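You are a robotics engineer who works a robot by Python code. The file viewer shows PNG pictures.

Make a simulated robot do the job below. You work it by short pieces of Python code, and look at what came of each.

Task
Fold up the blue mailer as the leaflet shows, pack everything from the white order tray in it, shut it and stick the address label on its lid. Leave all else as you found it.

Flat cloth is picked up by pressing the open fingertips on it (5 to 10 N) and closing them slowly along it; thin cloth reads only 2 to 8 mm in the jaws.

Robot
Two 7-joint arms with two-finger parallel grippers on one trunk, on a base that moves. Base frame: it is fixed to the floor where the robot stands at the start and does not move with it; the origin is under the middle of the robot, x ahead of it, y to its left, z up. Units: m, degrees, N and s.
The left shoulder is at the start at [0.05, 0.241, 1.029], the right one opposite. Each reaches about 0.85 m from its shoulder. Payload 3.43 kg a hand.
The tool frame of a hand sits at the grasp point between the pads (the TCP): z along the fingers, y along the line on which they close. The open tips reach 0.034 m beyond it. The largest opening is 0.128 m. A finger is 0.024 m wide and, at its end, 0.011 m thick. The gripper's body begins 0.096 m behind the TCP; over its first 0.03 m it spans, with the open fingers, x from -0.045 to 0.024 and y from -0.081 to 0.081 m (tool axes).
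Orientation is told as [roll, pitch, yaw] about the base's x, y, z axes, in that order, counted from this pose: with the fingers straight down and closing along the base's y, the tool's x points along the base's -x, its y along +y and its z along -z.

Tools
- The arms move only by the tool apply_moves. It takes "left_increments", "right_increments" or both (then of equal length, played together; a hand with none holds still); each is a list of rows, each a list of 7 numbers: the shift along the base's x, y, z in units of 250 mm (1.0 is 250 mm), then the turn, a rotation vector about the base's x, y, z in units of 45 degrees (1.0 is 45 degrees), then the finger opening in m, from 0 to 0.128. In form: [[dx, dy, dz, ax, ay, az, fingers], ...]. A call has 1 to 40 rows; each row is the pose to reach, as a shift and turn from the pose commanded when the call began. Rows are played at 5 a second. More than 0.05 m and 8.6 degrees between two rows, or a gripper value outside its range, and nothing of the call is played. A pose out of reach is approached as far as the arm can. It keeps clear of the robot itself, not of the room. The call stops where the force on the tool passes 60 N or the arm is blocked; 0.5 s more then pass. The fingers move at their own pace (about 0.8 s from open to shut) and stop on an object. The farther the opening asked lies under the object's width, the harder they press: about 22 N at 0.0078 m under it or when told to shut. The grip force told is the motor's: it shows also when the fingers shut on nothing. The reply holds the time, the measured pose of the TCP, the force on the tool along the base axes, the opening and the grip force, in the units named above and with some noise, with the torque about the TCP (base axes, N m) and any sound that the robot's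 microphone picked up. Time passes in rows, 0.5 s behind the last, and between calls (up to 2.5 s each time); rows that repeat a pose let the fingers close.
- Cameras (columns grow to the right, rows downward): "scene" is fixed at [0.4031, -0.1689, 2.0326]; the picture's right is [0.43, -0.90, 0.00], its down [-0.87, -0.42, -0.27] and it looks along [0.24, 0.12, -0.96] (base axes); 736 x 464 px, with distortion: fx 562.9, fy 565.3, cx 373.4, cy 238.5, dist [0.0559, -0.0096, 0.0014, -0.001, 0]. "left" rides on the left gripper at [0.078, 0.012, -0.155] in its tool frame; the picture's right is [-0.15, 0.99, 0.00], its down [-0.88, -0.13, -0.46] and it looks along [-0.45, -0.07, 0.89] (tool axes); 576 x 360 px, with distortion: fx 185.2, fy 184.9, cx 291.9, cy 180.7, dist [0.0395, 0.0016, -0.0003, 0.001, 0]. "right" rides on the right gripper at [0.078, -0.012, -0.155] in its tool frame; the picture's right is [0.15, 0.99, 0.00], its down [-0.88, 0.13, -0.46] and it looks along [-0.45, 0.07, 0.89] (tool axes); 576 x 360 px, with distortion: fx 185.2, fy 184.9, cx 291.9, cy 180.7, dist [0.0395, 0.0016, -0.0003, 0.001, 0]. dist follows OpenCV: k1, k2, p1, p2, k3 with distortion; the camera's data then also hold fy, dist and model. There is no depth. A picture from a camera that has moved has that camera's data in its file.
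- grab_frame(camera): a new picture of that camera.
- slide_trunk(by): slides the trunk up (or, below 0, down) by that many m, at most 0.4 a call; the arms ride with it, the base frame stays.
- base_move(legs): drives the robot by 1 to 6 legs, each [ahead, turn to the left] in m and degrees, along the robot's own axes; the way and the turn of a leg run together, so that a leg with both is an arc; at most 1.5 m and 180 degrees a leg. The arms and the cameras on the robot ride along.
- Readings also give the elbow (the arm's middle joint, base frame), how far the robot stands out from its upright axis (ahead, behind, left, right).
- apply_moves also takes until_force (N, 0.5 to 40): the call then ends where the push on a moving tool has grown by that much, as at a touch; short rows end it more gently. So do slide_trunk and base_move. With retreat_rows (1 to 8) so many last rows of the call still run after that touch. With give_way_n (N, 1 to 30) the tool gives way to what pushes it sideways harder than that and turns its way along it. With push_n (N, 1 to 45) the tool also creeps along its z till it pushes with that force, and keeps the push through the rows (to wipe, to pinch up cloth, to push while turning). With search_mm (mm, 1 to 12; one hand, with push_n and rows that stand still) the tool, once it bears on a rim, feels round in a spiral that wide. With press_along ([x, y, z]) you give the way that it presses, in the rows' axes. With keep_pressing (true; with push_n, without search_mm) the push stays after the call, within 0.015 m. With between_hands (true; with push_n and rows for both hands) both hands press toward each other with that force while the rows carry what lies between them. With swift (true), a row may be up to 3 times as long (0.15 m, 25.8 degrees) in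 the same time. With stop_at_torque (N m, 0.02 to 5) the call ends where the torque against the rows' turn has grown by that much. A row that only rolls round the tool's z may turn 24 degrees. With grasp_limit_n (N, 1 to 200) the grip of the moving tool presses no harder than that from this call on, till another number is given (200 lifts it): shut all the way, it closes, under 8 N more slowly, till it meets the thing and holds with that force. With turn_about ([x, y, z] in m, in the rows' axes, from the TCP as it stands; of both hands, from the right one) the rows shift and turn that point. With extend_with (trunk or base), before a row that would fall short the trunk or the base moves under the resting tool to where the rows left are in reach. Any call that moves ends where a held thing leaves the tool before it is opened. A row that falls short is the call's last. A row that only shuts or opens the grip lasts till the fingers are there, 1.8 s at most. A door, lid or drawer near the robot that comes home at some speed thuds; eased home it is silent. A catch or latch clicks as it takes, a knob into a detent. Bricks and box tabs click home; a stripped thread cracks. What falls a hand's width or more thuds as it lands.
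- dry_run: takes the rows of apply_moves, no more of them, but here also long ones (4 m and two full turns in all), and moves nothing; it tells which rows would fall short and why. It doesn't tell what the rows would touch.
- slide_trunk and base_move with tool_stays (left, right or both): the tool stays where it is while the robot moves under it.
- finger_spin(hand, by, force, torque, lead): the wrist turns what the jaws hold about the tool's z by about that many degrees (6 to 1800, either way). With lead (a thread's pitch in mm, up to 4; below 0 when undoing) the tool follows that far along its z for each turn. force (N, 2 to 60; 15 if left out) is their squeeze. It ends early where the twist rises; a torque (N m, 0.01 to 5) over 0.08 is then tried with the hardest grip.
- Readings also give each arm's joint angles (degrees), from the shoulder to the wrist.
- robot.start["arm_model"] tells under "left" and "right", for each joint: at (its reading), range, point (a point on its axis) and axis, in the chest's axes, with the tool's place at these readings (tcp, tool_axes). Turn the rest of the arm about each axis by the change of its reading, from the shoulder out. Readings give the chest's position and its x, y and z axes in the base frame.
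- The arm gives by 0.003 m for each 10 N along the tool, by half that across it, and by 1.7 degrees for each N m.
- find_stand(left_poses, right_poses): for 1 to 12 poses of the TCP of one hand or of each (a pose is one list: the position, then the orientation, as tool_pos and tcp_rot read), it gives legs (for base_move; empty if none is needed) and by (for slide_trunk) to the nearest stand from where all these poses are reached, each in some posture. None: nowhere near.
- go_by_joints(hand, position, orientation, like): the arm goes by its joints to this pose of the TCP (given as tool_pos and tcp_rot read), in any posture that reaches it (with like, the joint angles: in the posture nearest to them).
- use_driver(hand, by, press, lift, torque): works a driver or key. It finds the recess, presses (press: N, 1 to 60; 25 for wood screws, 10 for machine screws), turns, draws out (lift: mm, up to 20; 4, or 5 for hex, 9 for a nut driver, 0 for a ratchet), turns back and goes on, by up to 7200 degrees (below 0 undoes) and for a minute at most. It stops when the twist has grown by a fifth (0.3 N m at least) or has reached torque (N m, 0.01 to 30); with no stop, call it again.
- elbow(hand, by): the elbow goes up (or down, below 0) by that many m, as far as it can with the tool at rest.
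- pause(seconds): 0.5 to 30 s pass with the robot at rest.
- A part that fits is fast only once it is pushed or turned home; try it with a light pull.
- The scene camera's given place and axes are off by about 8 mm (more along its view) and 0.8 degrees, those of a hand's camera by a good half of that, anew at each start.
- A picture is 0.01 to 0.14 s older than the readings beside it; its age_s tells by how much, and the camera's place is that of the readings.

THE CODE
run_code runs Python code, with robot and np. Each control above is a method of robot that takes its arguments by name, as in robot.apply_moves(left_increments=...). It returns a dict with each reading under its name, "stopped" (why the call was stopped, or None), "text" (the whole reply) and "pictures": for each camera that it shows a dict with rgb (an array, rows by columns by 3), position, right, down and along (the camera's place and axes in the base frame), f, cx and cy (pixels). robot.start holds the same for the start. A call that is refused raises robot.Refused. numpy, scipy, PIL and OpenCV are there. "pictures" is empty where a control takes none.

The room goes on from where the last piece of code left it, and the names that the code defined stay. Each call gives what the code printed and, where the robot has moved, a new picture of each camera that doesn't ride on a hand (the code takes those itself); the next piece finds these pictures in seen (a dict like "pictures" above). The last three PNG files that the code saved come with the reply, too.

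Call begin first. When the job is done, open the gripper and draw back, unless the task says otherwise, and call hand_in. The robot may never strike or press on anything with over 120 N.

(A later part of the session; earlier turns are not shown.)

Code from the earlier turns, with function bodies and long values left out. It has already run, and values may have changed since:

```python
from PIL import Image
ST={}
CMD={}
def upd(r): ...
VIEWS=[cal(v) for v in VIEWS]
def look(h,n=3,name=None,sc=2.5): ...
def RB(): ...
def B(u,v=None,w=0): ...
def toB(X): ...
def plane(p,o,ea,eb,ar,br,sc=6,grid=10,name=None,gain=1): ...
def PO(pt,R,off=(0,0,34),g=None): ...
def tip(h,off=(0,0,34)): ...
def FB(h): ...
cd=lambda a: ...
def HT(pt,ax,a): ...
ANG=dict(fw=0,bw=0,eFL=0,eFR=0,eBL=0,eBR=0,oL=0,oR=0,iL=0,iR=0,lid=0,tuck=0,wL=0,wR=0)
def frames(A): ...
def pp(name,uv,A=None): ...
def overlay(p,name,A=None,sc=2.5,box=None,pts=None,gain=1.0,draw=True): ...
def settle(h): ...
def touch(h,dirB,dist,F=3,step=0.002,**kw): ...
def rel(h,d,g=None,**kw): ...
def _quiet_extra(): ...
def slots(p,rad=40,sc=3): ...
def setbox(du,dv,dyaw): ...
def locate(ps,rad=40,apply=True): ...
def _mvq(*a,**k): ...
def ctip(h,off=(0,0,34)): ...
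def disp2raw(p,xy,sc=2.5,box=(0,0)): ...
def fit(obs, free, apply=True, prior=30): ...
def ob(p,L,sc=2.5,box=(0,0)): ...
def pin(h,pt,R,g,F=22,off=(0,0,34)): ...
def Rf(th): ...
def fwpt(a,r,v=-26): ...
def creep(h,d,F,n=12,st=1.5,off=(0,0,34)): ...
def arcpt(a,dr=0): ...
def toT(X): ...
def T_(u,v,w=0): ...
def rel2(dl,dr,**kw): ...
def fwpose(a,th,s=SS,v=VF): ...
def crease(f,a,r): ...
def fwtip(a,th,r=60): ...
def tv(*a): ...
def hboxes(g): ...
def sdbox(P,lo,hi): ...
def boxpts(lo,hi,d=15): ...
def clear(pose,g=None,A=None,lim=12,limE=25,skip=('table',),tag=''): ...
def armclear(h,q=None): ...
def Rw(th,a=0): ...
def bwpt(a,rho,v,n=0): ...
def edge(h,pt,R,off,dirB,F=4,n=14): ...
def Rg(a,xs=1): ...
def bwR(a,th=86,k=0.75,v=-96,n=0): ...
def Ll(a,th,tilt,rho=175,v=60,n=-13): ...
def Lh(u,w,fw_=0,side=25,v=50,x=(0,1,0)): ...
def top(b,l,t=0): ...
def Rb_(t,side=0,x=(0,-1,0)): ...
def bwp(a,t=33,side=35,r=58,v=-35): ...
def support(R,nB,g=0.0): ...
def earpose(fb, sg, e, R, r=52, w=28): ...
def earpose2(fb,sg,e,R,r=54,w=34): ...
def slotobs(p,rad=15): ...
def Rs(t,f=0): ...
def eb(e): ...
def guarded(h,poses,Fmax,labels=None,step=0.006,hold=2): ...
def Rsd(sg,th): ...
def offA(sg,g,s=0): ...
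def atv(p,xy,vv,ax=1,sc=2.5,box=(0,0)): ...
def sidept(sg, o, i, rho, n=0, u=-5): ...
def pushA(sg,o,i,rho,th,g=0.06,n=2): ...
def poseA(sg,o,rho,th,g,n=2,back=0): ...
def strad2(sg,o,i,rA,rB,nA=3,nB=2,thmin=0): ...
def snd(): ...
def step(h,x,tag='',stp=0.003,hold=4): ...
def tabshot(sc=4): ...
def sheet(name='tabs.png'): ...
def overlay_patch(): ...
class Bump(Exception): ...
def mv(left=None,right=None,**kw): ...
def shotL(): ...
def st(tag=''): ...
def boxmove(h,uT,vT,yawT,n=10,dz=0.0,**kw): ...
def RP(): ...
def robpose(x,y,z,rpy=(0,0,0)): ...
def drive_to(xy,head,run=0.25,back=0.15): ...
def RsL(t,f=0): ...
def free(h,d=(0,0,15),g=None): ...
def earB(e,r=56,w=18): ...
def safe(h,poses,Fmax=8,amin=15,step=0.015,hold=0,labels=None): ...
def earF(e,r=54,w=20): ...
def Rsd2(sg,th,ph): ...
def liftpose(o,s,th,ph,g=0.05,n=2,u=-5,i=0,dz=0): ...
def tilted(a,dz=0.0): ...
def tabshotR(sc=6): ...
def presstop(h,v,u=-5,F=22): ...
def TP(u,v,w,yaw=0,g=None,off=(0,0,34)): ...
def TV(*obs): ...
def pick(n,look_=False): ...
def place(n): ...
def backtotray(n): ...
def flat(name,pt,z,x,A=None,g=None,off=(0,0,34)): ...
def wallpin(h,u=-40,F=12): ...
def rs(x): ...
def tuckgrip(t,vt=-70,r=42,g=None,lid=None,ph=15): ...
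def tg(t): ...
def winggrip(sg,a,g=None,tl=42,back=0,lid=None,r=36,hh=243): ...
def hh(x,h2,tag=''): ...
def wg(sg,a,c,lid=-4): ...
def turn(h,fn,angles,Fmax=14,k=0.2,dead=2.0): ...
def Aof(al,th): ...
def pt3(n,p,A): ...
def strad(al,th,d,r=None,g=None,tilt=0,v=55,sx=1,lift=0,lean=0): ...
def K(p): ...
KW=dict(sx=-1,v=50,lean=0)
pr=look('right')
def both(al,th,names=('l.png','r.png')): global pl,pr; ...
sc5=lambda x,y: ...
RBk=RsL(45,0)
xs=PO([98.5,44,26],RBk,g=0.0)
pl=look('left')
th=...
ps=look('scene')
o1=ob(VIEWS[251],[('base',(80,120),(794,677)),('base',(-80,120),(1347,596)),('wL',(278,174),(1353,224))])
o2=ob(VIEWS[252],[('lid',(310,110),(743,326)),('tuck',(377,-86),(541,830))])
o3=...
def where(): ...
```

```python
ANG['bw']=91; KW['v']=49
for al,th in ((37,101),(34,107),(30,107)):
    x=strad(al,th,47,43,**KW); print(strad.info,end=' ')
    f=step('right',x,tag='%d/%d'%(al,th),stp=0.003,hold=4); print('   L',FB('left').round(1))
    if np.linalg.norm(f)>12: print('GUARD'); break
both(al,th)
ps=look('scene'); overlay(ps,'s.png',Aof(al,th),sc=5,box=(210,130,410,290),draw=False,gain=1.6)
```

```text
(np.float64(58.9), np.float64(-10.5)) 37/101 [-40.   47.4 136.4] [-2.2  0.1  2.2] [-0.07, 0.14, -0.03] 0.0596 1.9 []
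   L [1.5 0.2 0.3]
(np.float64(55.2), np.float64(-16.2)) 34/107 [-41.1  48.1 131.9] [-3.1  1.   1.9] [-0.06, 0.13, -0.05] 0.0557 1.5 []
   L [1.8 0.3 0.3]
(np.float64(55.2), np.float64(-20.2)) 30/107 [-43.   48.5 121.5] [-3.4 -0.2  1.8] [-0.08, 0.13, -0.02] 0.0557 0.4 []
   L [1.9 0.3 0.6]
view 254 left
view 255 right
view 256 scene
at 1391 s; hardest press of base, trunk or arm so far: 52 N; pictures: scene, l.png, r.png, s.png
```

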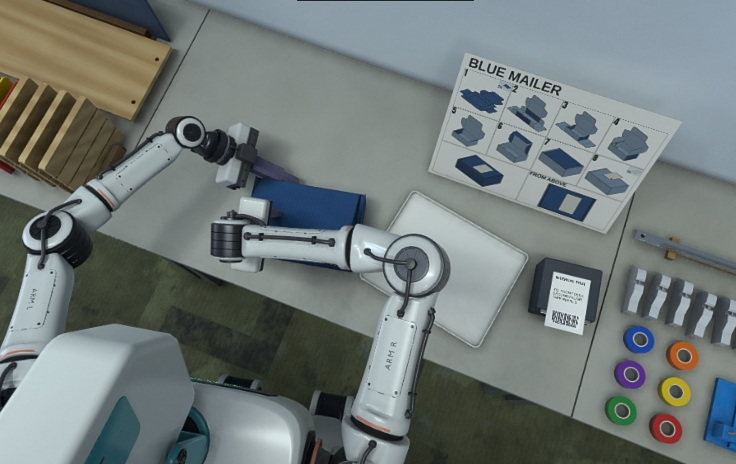

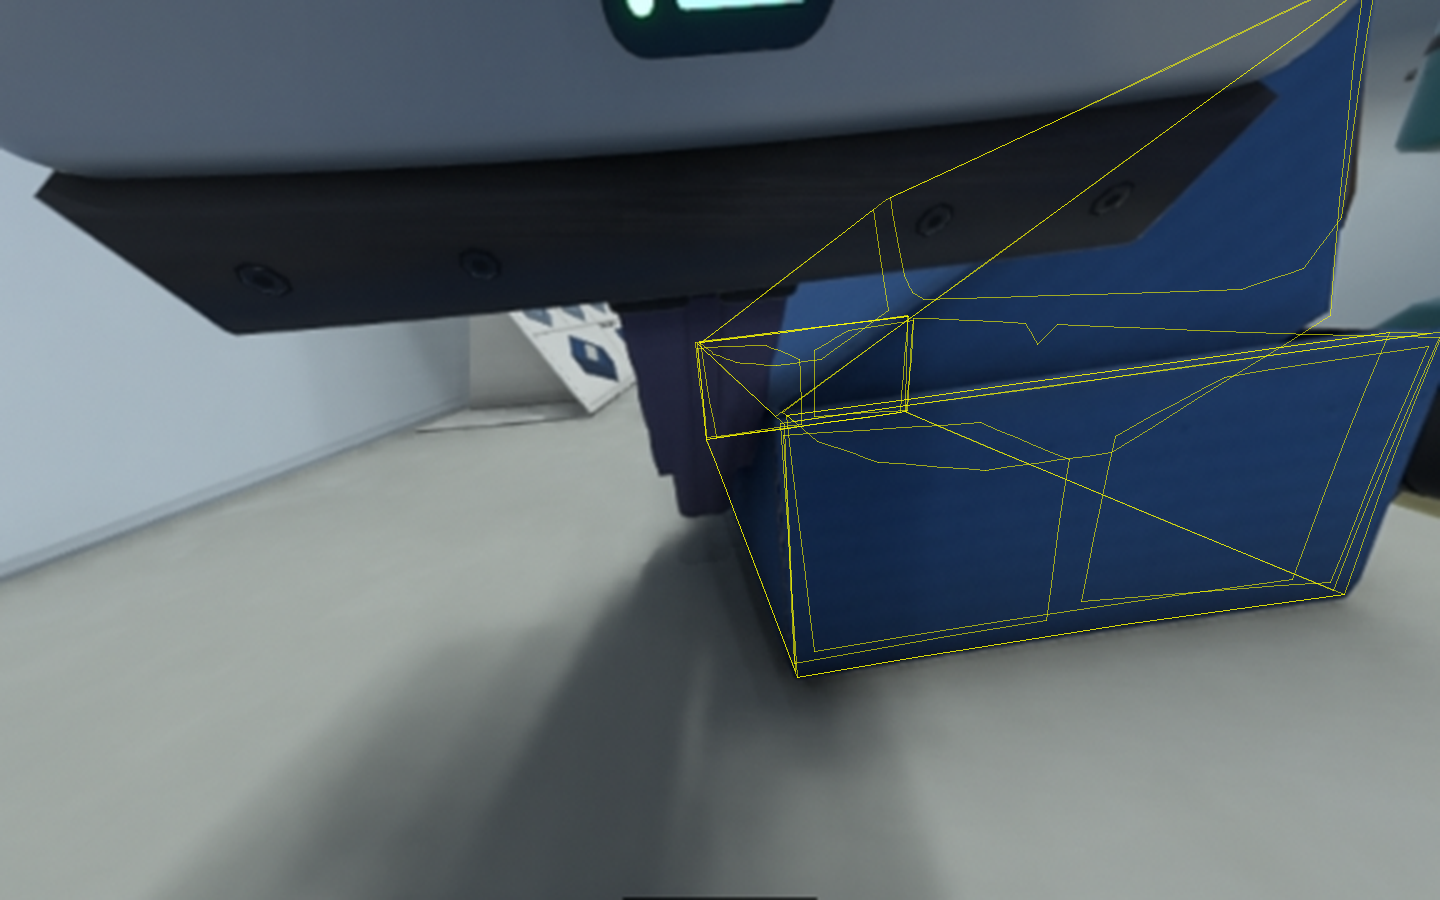

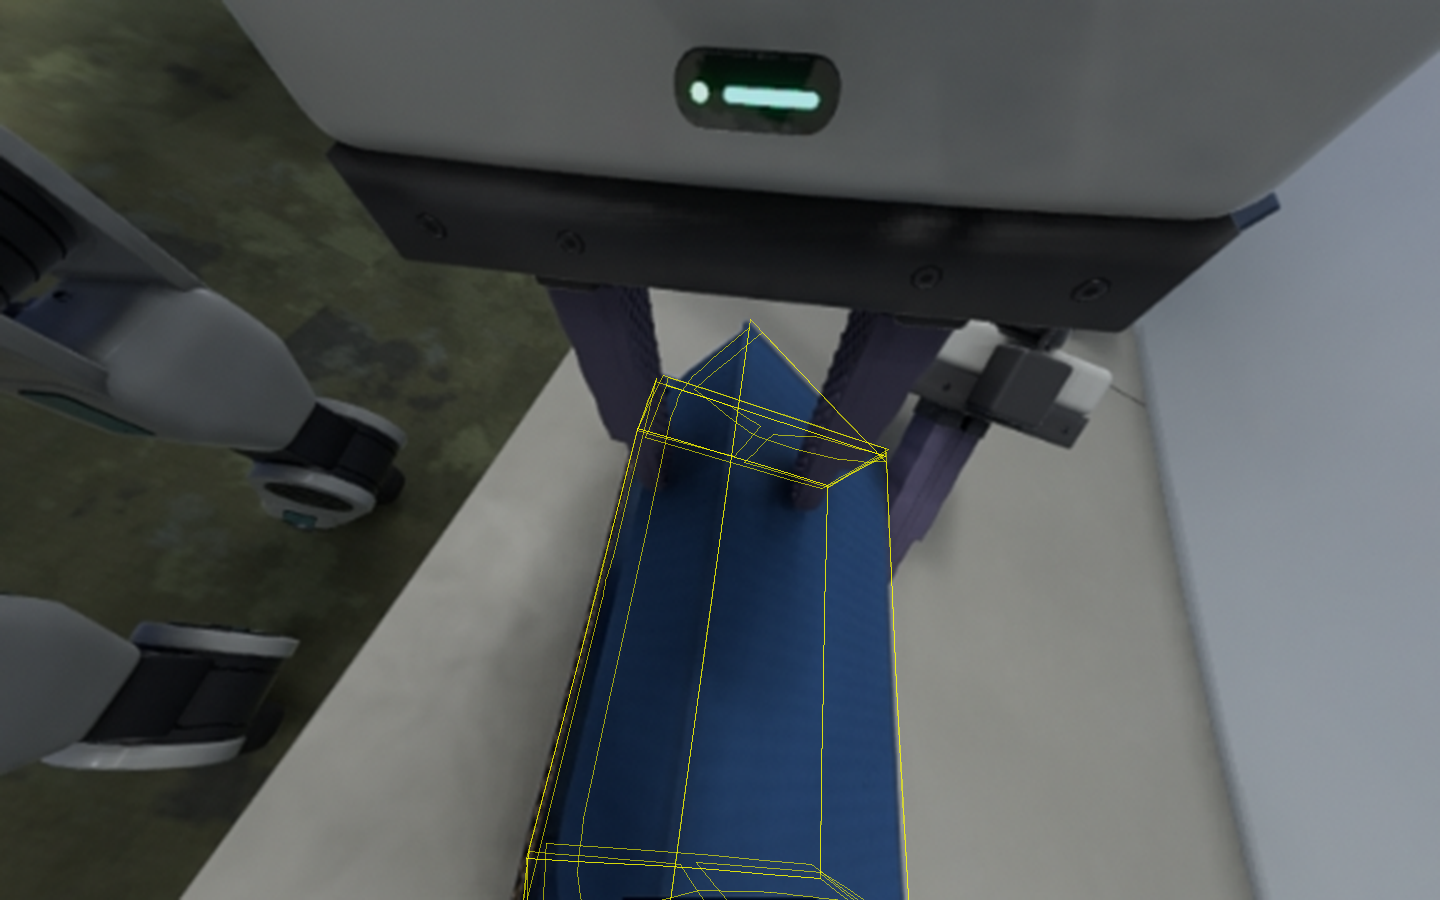

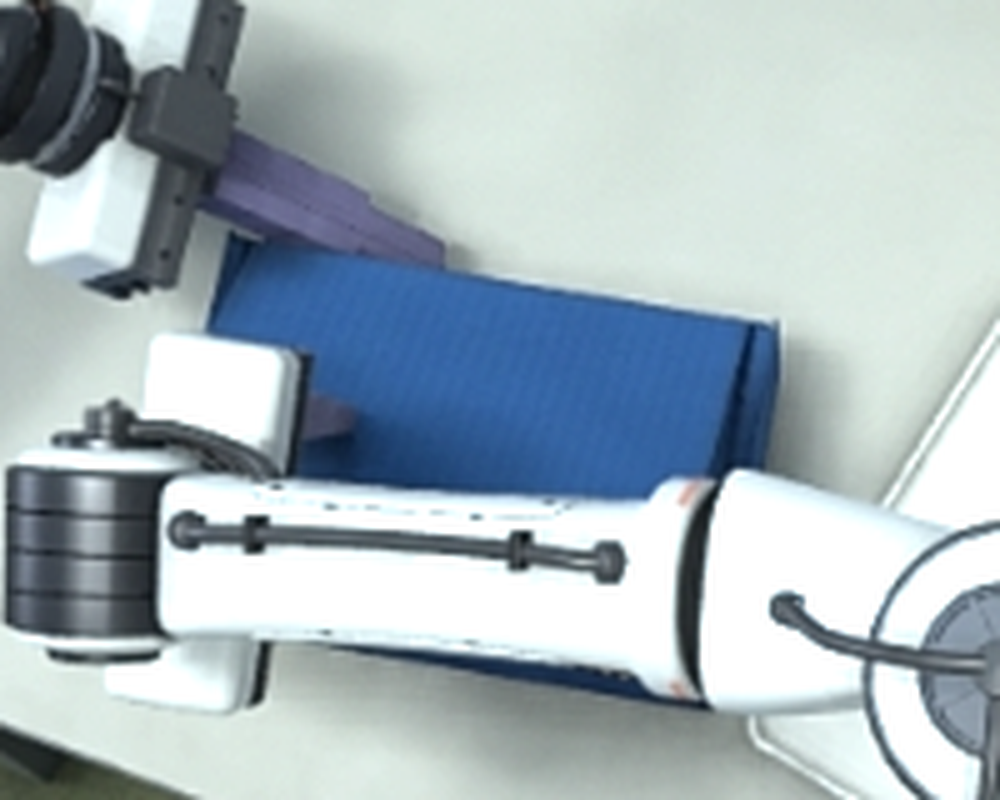

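```python
A=Aof(30,107)
tipm=pt3('tuck',[377,0,0],A); print(tipm, toB(pr['position']))
plane(pr,B(0,0,88),RB()@np.array([1,0,0.]),RB()@np.array([0,-1,0.]),(-110,-40),(-10,130),sc=7,grid=10,name='a.png',gain=2.5)
plane(pr,B(0,0,73),RB()@np.array([1,0,0.]),RB()@np.array([0,-1,0.]),(-110,-40),(-10,130),sc=7,grid=10,name='b.png',gain=2.5)
ia,ib=Image.open('a.png'),Image.open('b.png'); im=Image.new('RGB',(ia.width*2,ia.height)); im.paste(ia,(0,0)); im.paste(ib,(ia.width,0)); im.save('r.png')
import os; os.remove('a.png'); os.remove('b.png')
ANG.update(Aof(30,103)); where()
```

```text
[-73.2861   0.      87.431 ] [-108.9088  -40.9428  303.5984]
B [-16.9  48.4 131.1] [264.4  48.4  -0.7]
A [-69.2  48.5 111.9] [352.3  48.5   1.5]
alpha 30 tuck tip [-77.8  50.   88.7] fw top inner [-81.6  50.   73. ]
at 1391 s; hardest press of base, trunk or arm so far: 52 N; pictures: r.png
```

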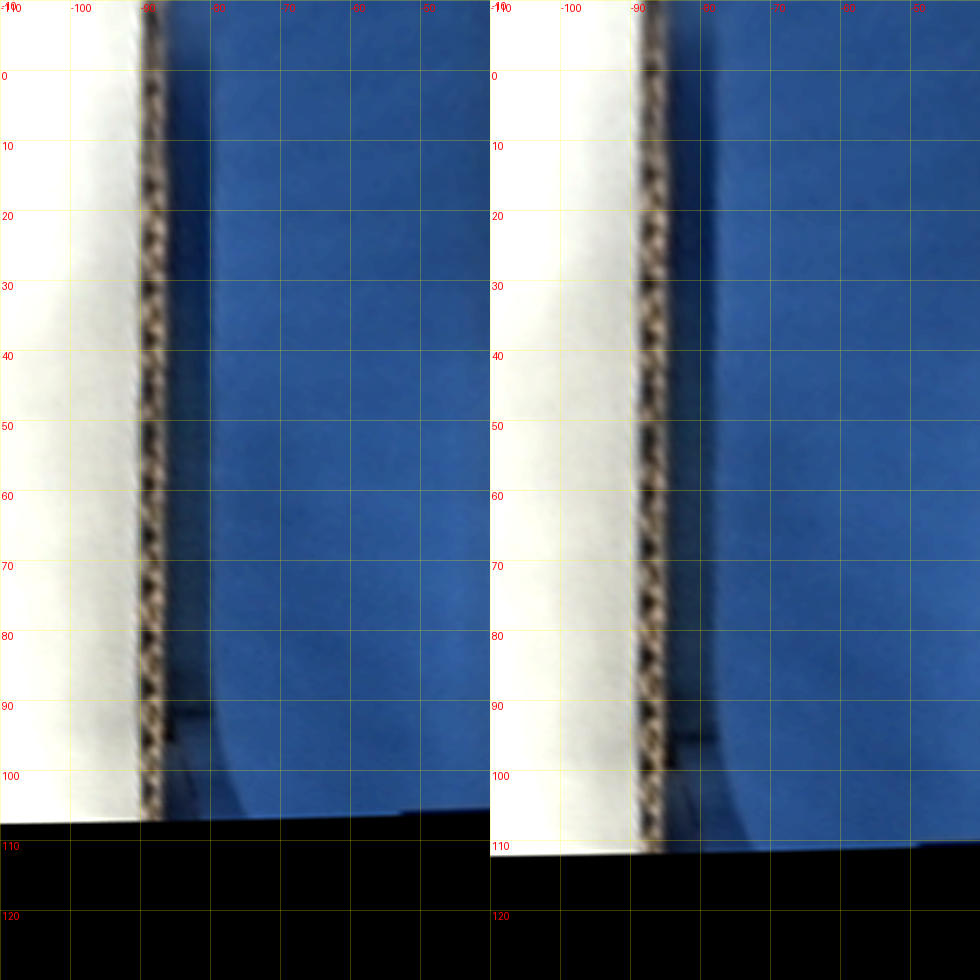

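```python
Wd=[strad(al,107,47,43,**KW) for al in (27,24.5,22,20)]
g_=Wd[-1][2]*1000; t_=strad.info[1]; print(g_,t_)
Wd=[(x[0],x[1],CMD['right'][2]) for x in Wd]; g_=CMD['right'][2]*1000
We=[strad(20,100,47,g=g_,tilt=t,**KW) for t in (-25,-19,-12,-5)]
r=mv(right=Wd+We,dry=True); assert 'every row' in r['text']
for i,x in enumerate(Wd):
    f=step('right',x,tag='down %d'%i,stp=0.003,hold=3); print('   L',FB('left').round(1))
    if np.linalg.norm(f)>8: print('GUARD'); break
both(20,103)
plane(pr,B(0,0,73),RB()@np.array([1,0,0.]),RB()@np.array([0,-1,0.]),(-110,-30),(-40,100),sc=6,grid=10,name='s.png',gain=2.5)
```

```text
55.235433998417065 -30.2
dry 8 every row is in reach
down 0 [-45.5  48.6 115.1] [-2.4 -0.2  1.6] [-0.06, 0.12, -0.02] 0.0556 0.9 []
   L [ 1.8 -0.   0.3]
down 1 [-48.1  47.4 109.8] [-2.4 -0.3  1.9] [-0.05, 0.08, 0.01] 0.0557 1.2 []
   L [2.  0.2 0.7]
down 2 [-49.7  47.6 104.1] [-2.6  0.5  1.5] [-0.05, 0.08, 0.0] 0.0557 2.2 []
   L [1.6 0.1 0.2]
down 3 [-50.5  48.6  99.9] [-2.1 -0.2  1.4] [-0.03, 0.06, 0.01] 0.0558 1.5 []
   L [1.6 0.4 0.6]
view 257 left
view 258 right
at 1396 s; hardest press of base, trunk or arm so far: 52 N; pictures: scene, l.png, r.png, s.png
```

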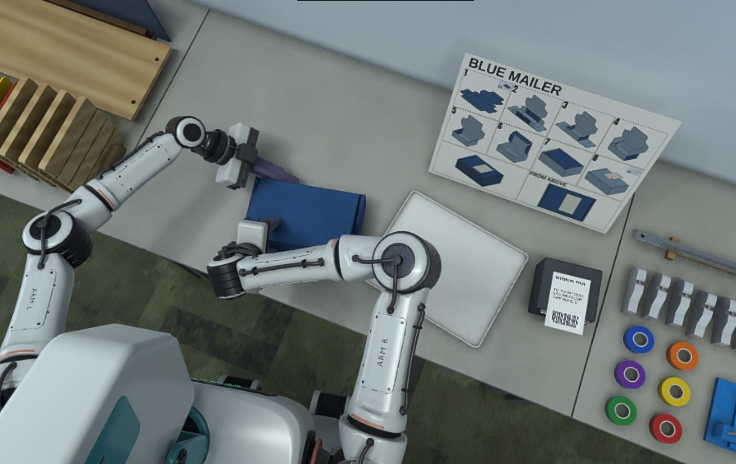

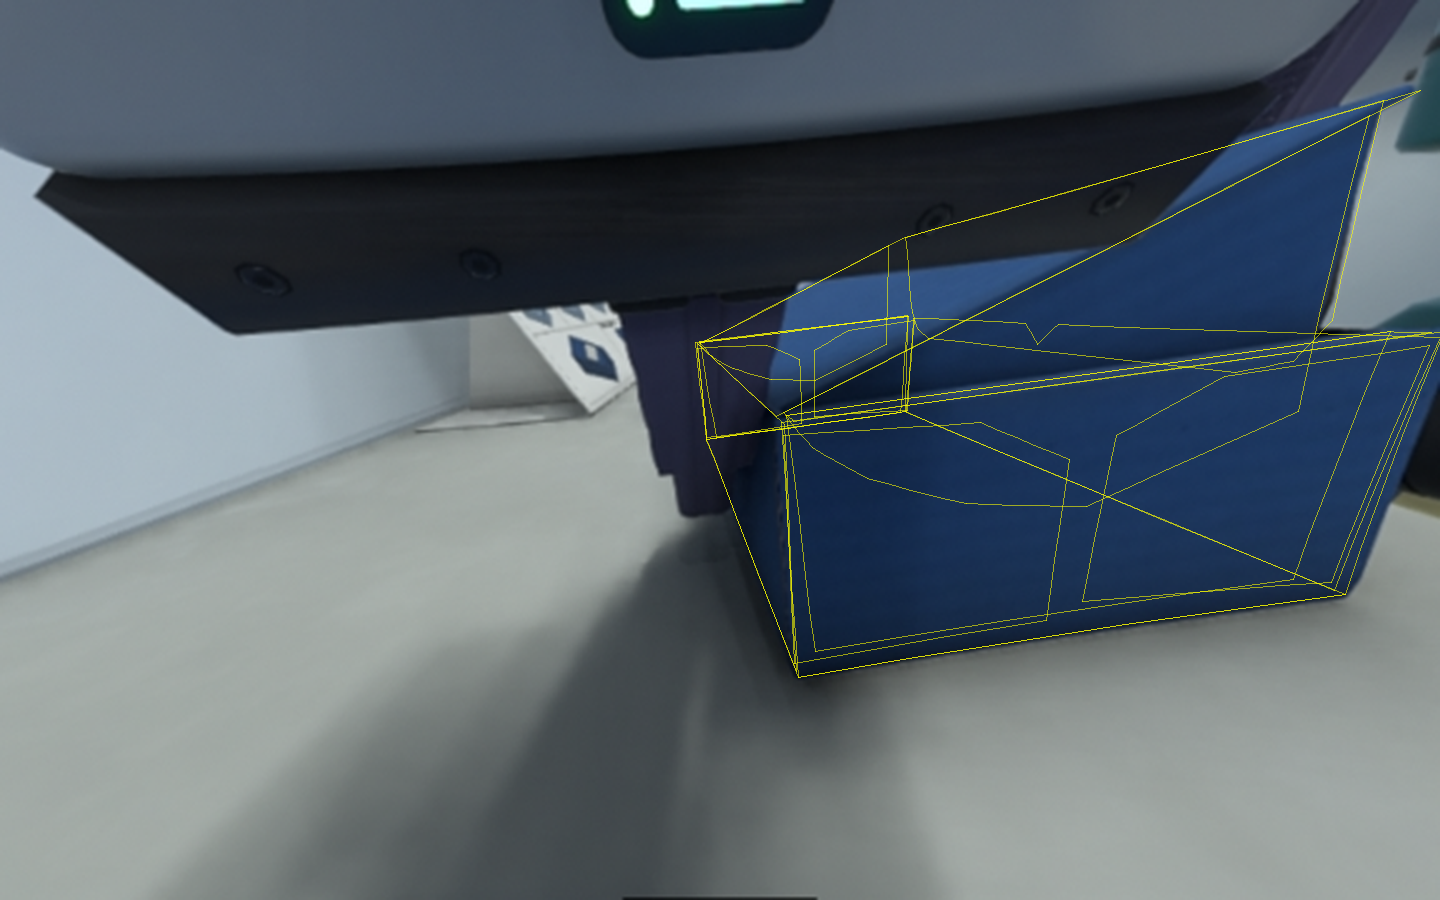

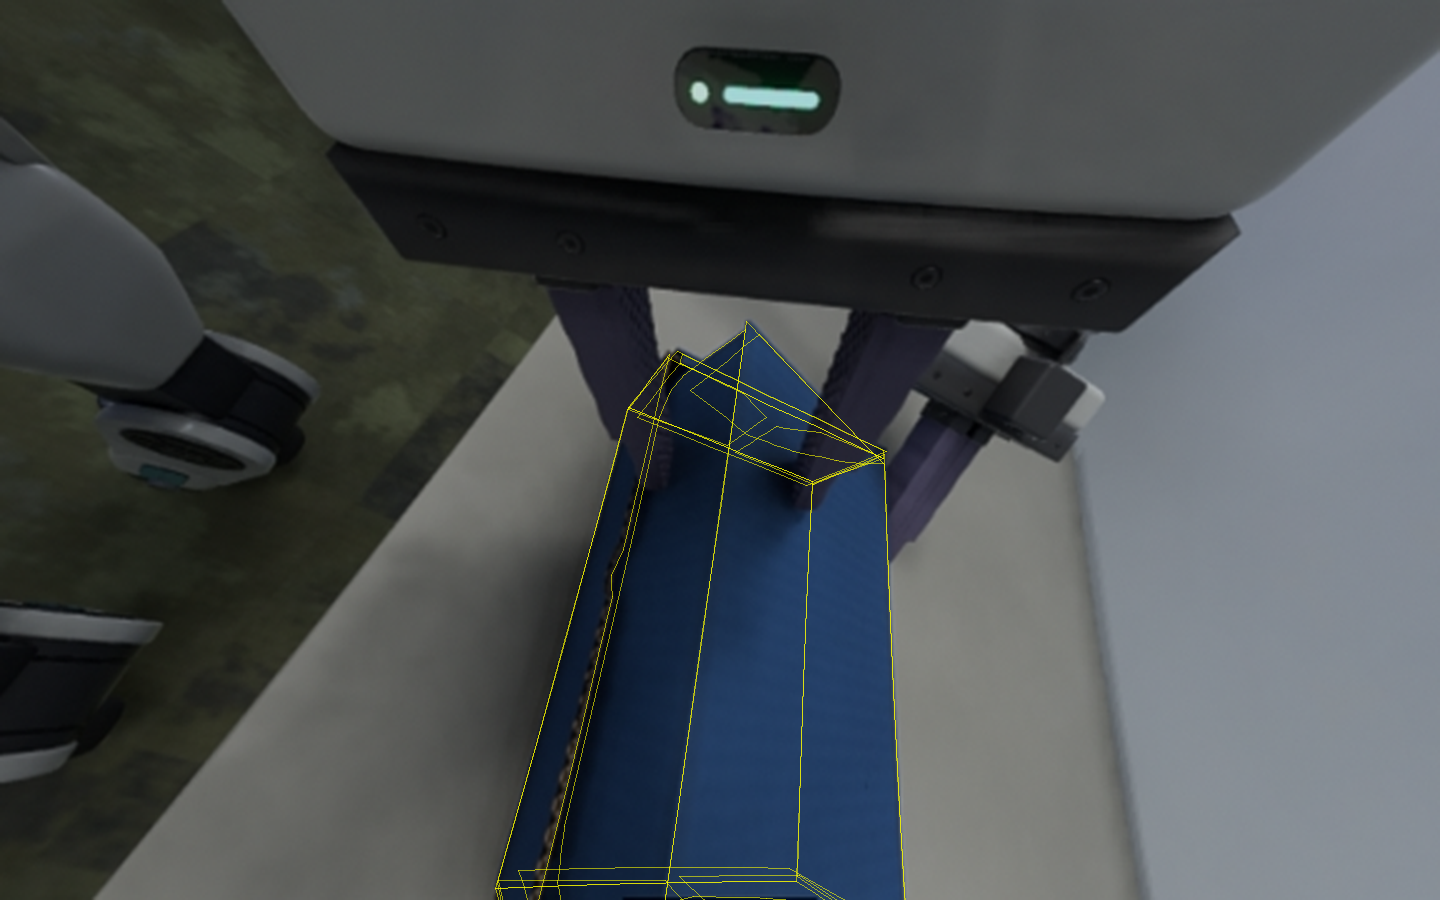

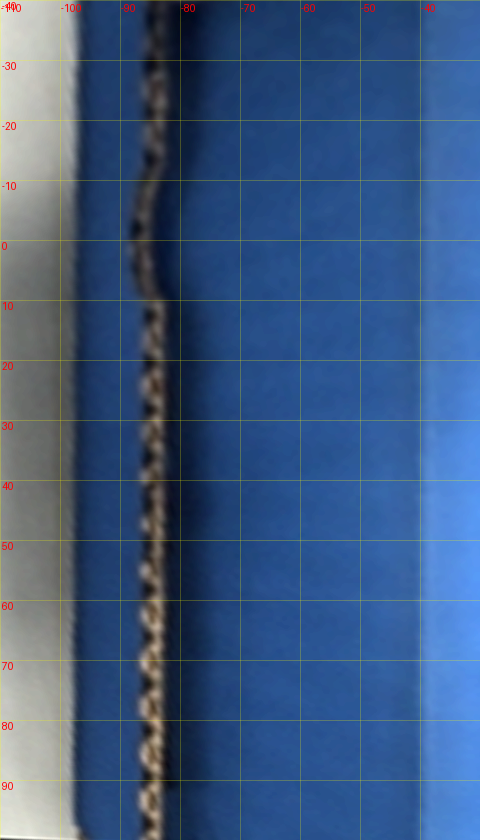

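```python
We=[strad(al,100,47,g=g_,tilt=t,**KW) for al,t in ((19.5,-25),(19,-19),(18.5,-12),(18,-5),(15,0),(12,2),(9,3),(6,4),(4,4))]
r=mv(right=We,dry=True); assert 'every row' in r['text']; print([hh(x,'left') for x in We[-3:]])
for i,x in enumerate(We):
    f=step('right',x,tag='e %d'%i,stp=0.004,hold=3); print('   L',FB('left').round(1))
    if np.linalg.norm(f)>9: print('GUARD'); break
both(4,90)
```

```text
dry 9 every row is in reach
[(56, 'F-/body'), (53, 'body/body'), (50, 'body/body')]
e 0 [-52.1  47.9 100.8] [-1.5  0.2  1.7] [-0.05, -0.01, 0.03] 0.0556 0.5 []
   L [ 1.4 -0.3 -0.3]
e 1 [-51.6  48.1 101.8] [-0.   0.1  0.9] [0.02, -0.01, 0.01] 0.0554 0.1 []
   L [ 0.5 -0.  -0.1]
e 2 [-53.8  48.5 104.7] [-0.3 -0.6  1.9] [-0.05, -0.04, 0.02] 0.0551 1.1 []
   L [ 0.1  0.  -0.3]
e 3 [-54.6  49.2 106.8] [ 0.1 -0.2  2.5] [-0.01, -0.07, 0.02] 0.0553 0.0 []
   L [ 0.2  0.  -0.2]
e 4 [-55.6  47.5 103.1] [1.  0.7 2.1] [0.01, -0.09, 0.0] 0.0554 0.0 []
   L [ 0.3 -0.4  0.1]
e 5 [-58.8  48.   98.2] [ 0.7 -0.7  1.6] [-0.02, -0.1, 0.01] 0.0554 0.1 []
   L [-0.3 -0.5  0.2]
e 6 [-59.5  49.2  94.7] [1.2 0.1 1.7] [0.03, -0.05, 0.04] 0.0558 0.9 []
   L [-0.1 -0.1  0.1]
e 7 [-60.9  47.2  86.9] [-0.5 -0.1  1.8] [0.01, -0.04, 0.01] 0.0549 0.1 []
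   L [-0.3  0.3 -0.2]
e 8 [-60.8  47.8  85.2] [-0.8 -0.1  1.8] [-0.01, 0.0, 0.01] 0.0549 0.1 []
   L [ 0.5  0.1 -0.5]
view 259 left
view 260 right
at 1406 s; hardest press of base, trunk or arm so far: 52 N; pictures: scene, l.png, r.png
```

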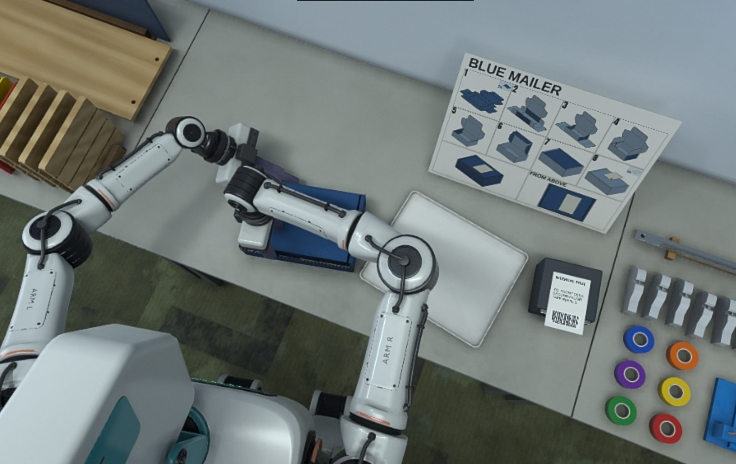

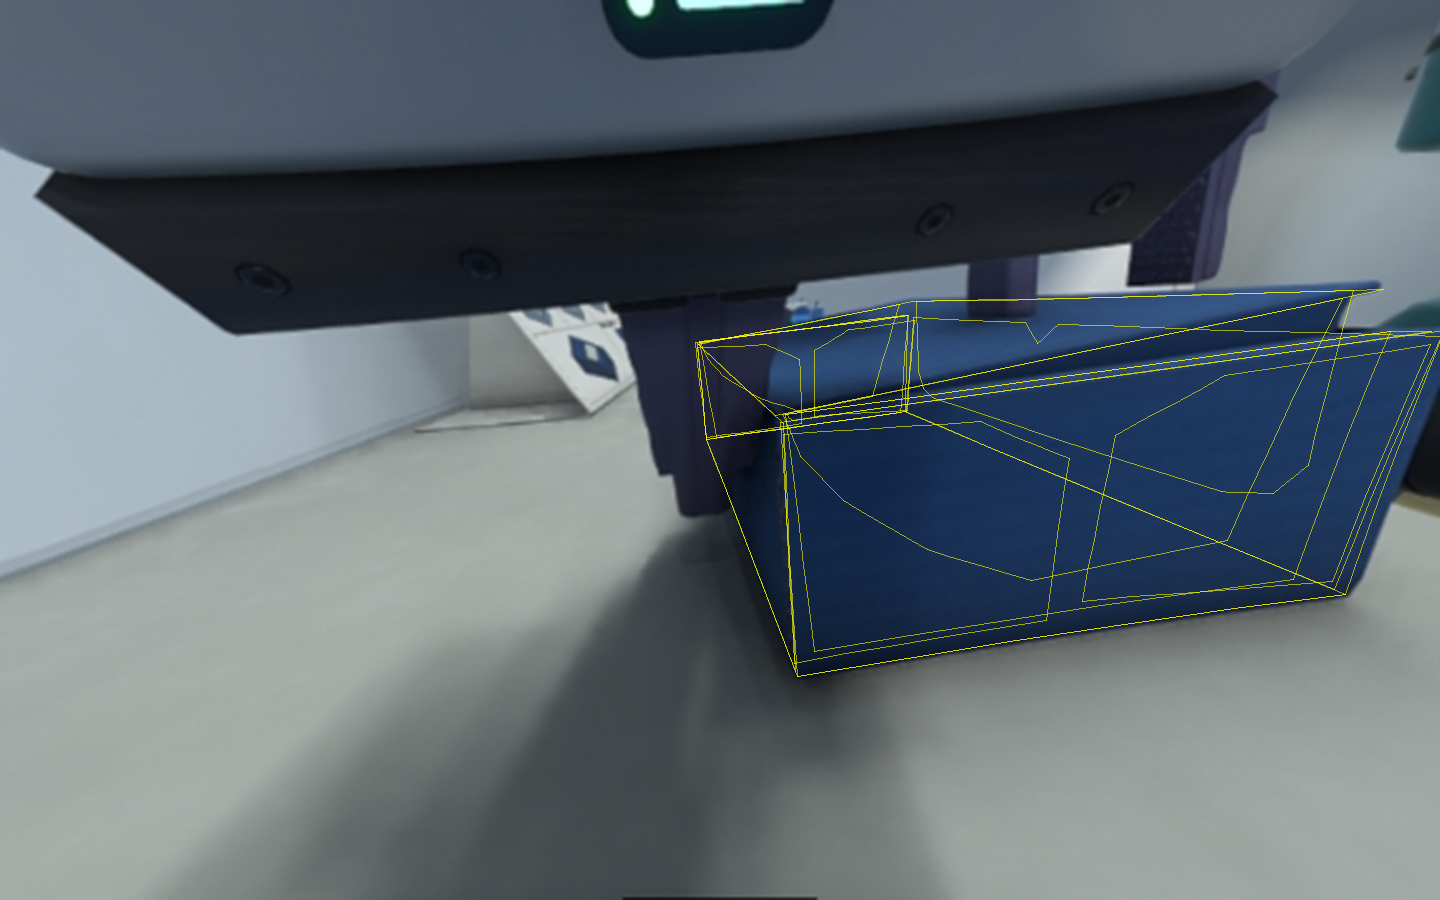

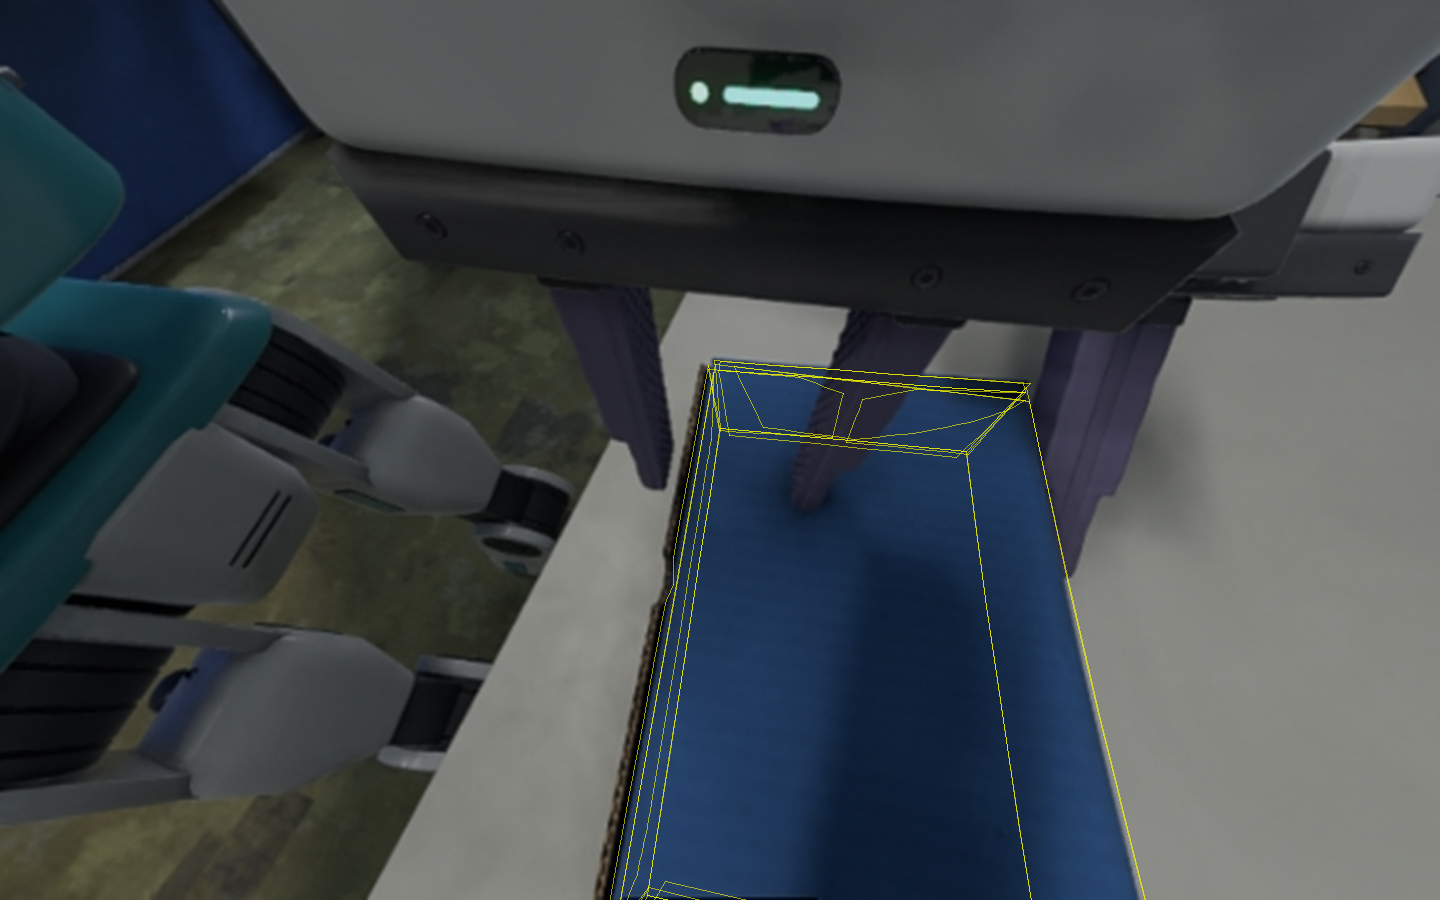

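```python
for al in (2.5,1,0,-1,-2,-2.8,-3.5):
    f=step('right',strad(al,90,47,g=g_,tilt=6,**KW),tag='al %.1f'%al,stp=0.002,hold=4)
    if f[2]>6.5: print('home'); break
both(-1,90)
```

```text
al 2.5 [-60.5  48.3  84.6] [-0.4  0.2  1.8] [0.02, -0.02, 0.02] 0.0549 0.0 []
al 1.0 [-59.7  47.8  80.1] [-1.1  0.7  1.6] [0.07, -0.01, 0.08] 0.0549 0.0 []
al 0.0 [-59.7  48.3  77.2] [-0.1  0.5  1.6] [0.03, -0.01, 0.0] 0.055 0.1 []
al -1.0 [-60.4  48.7  77. ] [1.4 0.5 2. ] [0.03, -0.08, -0.01] 0.0551 0.1 []
al -2.0 [-60.3  48.6  76.7] [-0.1 -0.3  4.5] [0.01, -0.16, 0.02] 0.055 0.0 []
al -2.8 [-59.7  48.   75.6] [-0.6 -0.8  6.4] [0.02, -0.18, -0.04] 0.0546 0.1 []
al -3.5 [-59.5  48.   75.4] [-2.6 -1.4  9. ] [0.04, -0.24, -0.03] 0.0543 0.0 []
home
view 261 left
view 262 right
at 1414 s; hardest press of base, trunk or arm so far: 52 N; pictures: scene, l.png, r.png
```

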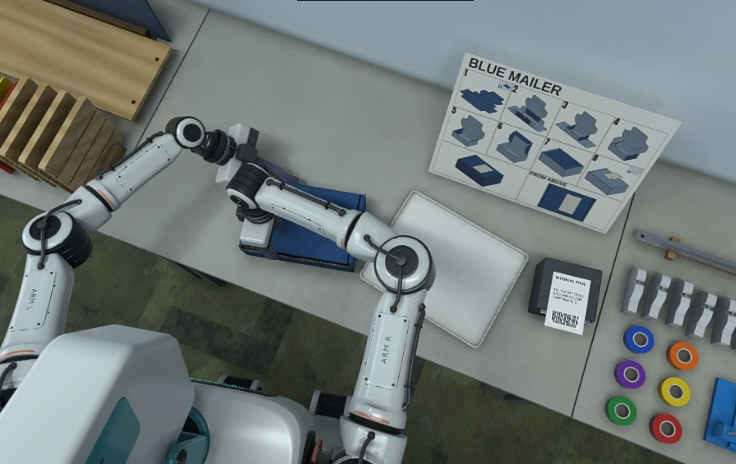

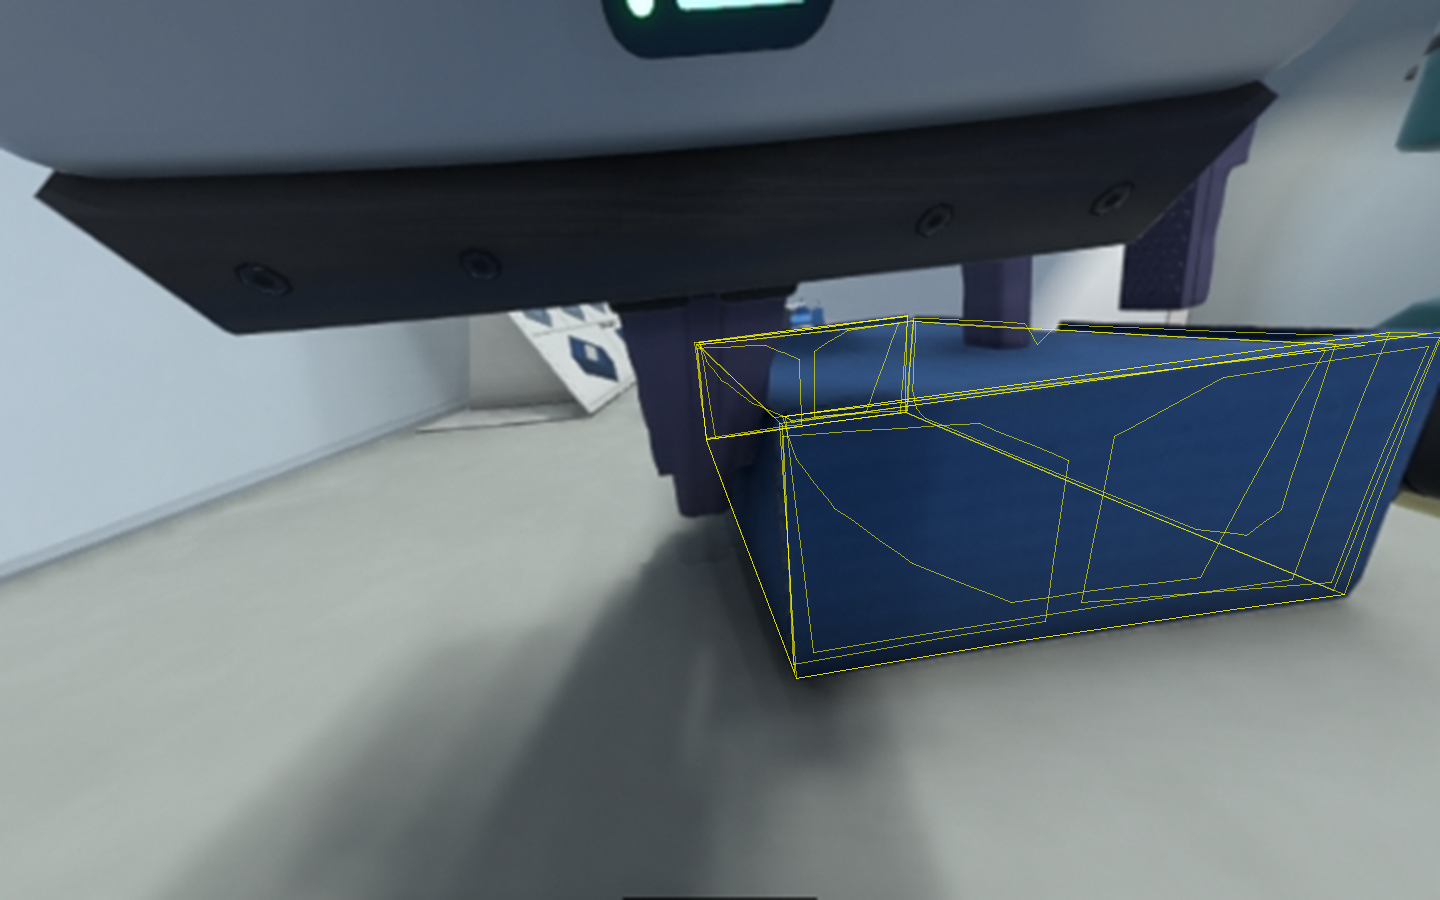

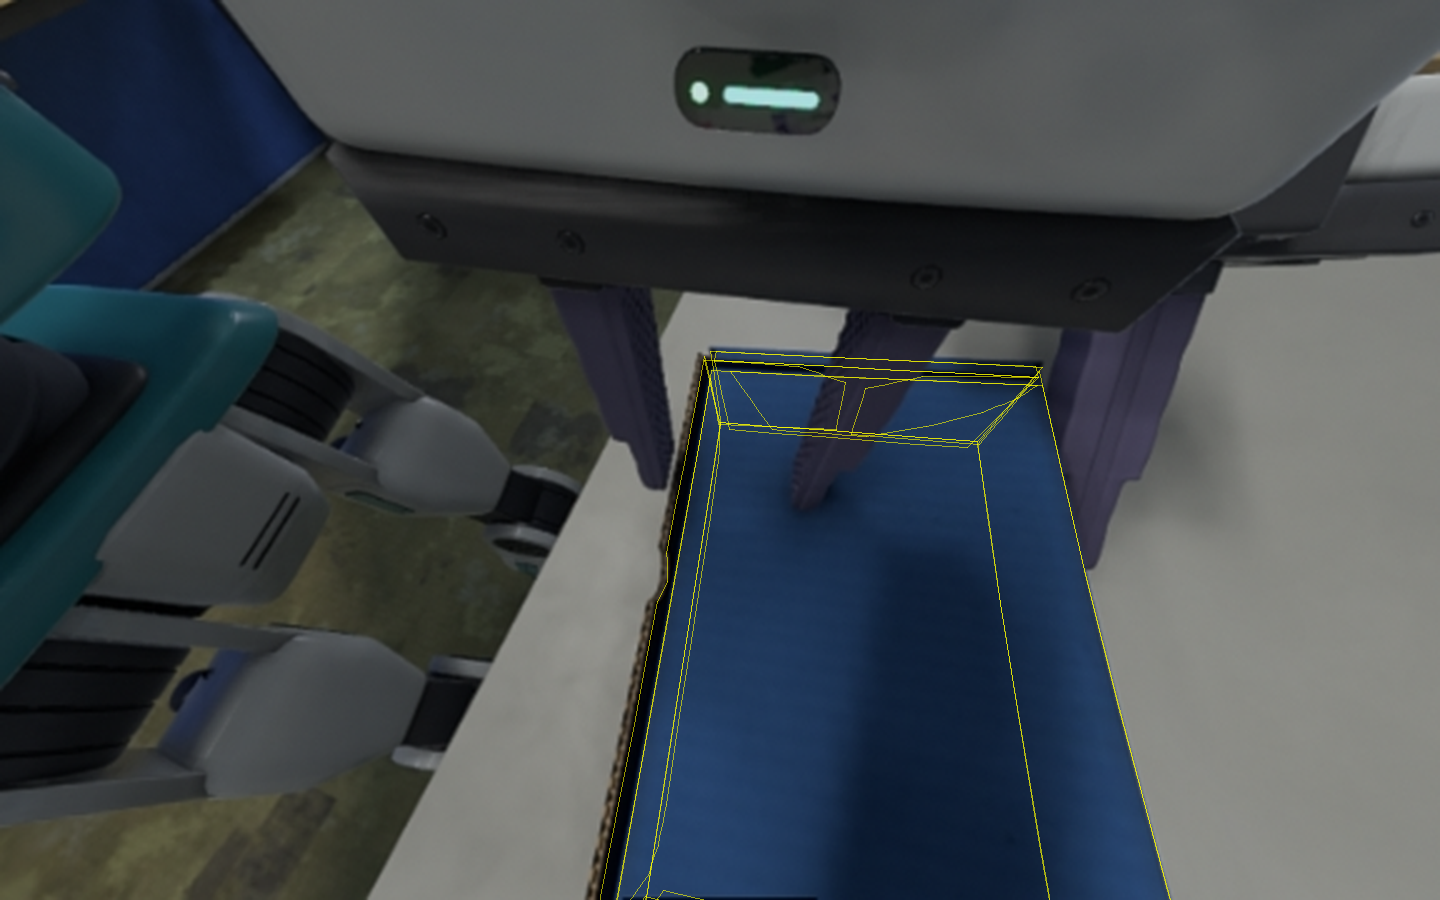

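```python
for al in (-2,-0.5,1.5,4,9):
    f=step('right',strad(al,90,47,g=g_,tilt=6,**KW),tag='al %.1f'%al,stp=0.002,hold=3)
upd(robot.pause(seconds=3))
pl=look('left',name='l.png'); overlay(pl,'l2.png',Aof(-1,90),sc=2.5)
```

```text
al -2.0 [-59.8  48.   75.8] [-0.6 -0.7  5.3] [0.02, -0.16, -0.03] 0.055 0.0 []
al -0.5 [-60.4  47.8  76.3] [ 0.1  0.1 -0.1] [0.06, 0.02, -0.01] 0.0557 0.1 []
al 1.5 [-60.3  47.8  81.8] [-0.   0.2 -0. ] [0.02, -0.03, -0.03] 0.0557 0.1 []
al 4.0 [-58.6  47.3  84. ] [ 0.1 -0.2 -0.1] [-0.03, -0.01, 0.01] 0.0557 0.0 []
al 9.0 [-58.   49.6  97.1] [0.  0.1 0.2] [0.02, -0.01, 0.02] 0.0557 0.1 []
view 263 left
at 1424 s; hardest press of base, trunk or arm so far: 52 N; pictures: scene, l.png, l2.png
```

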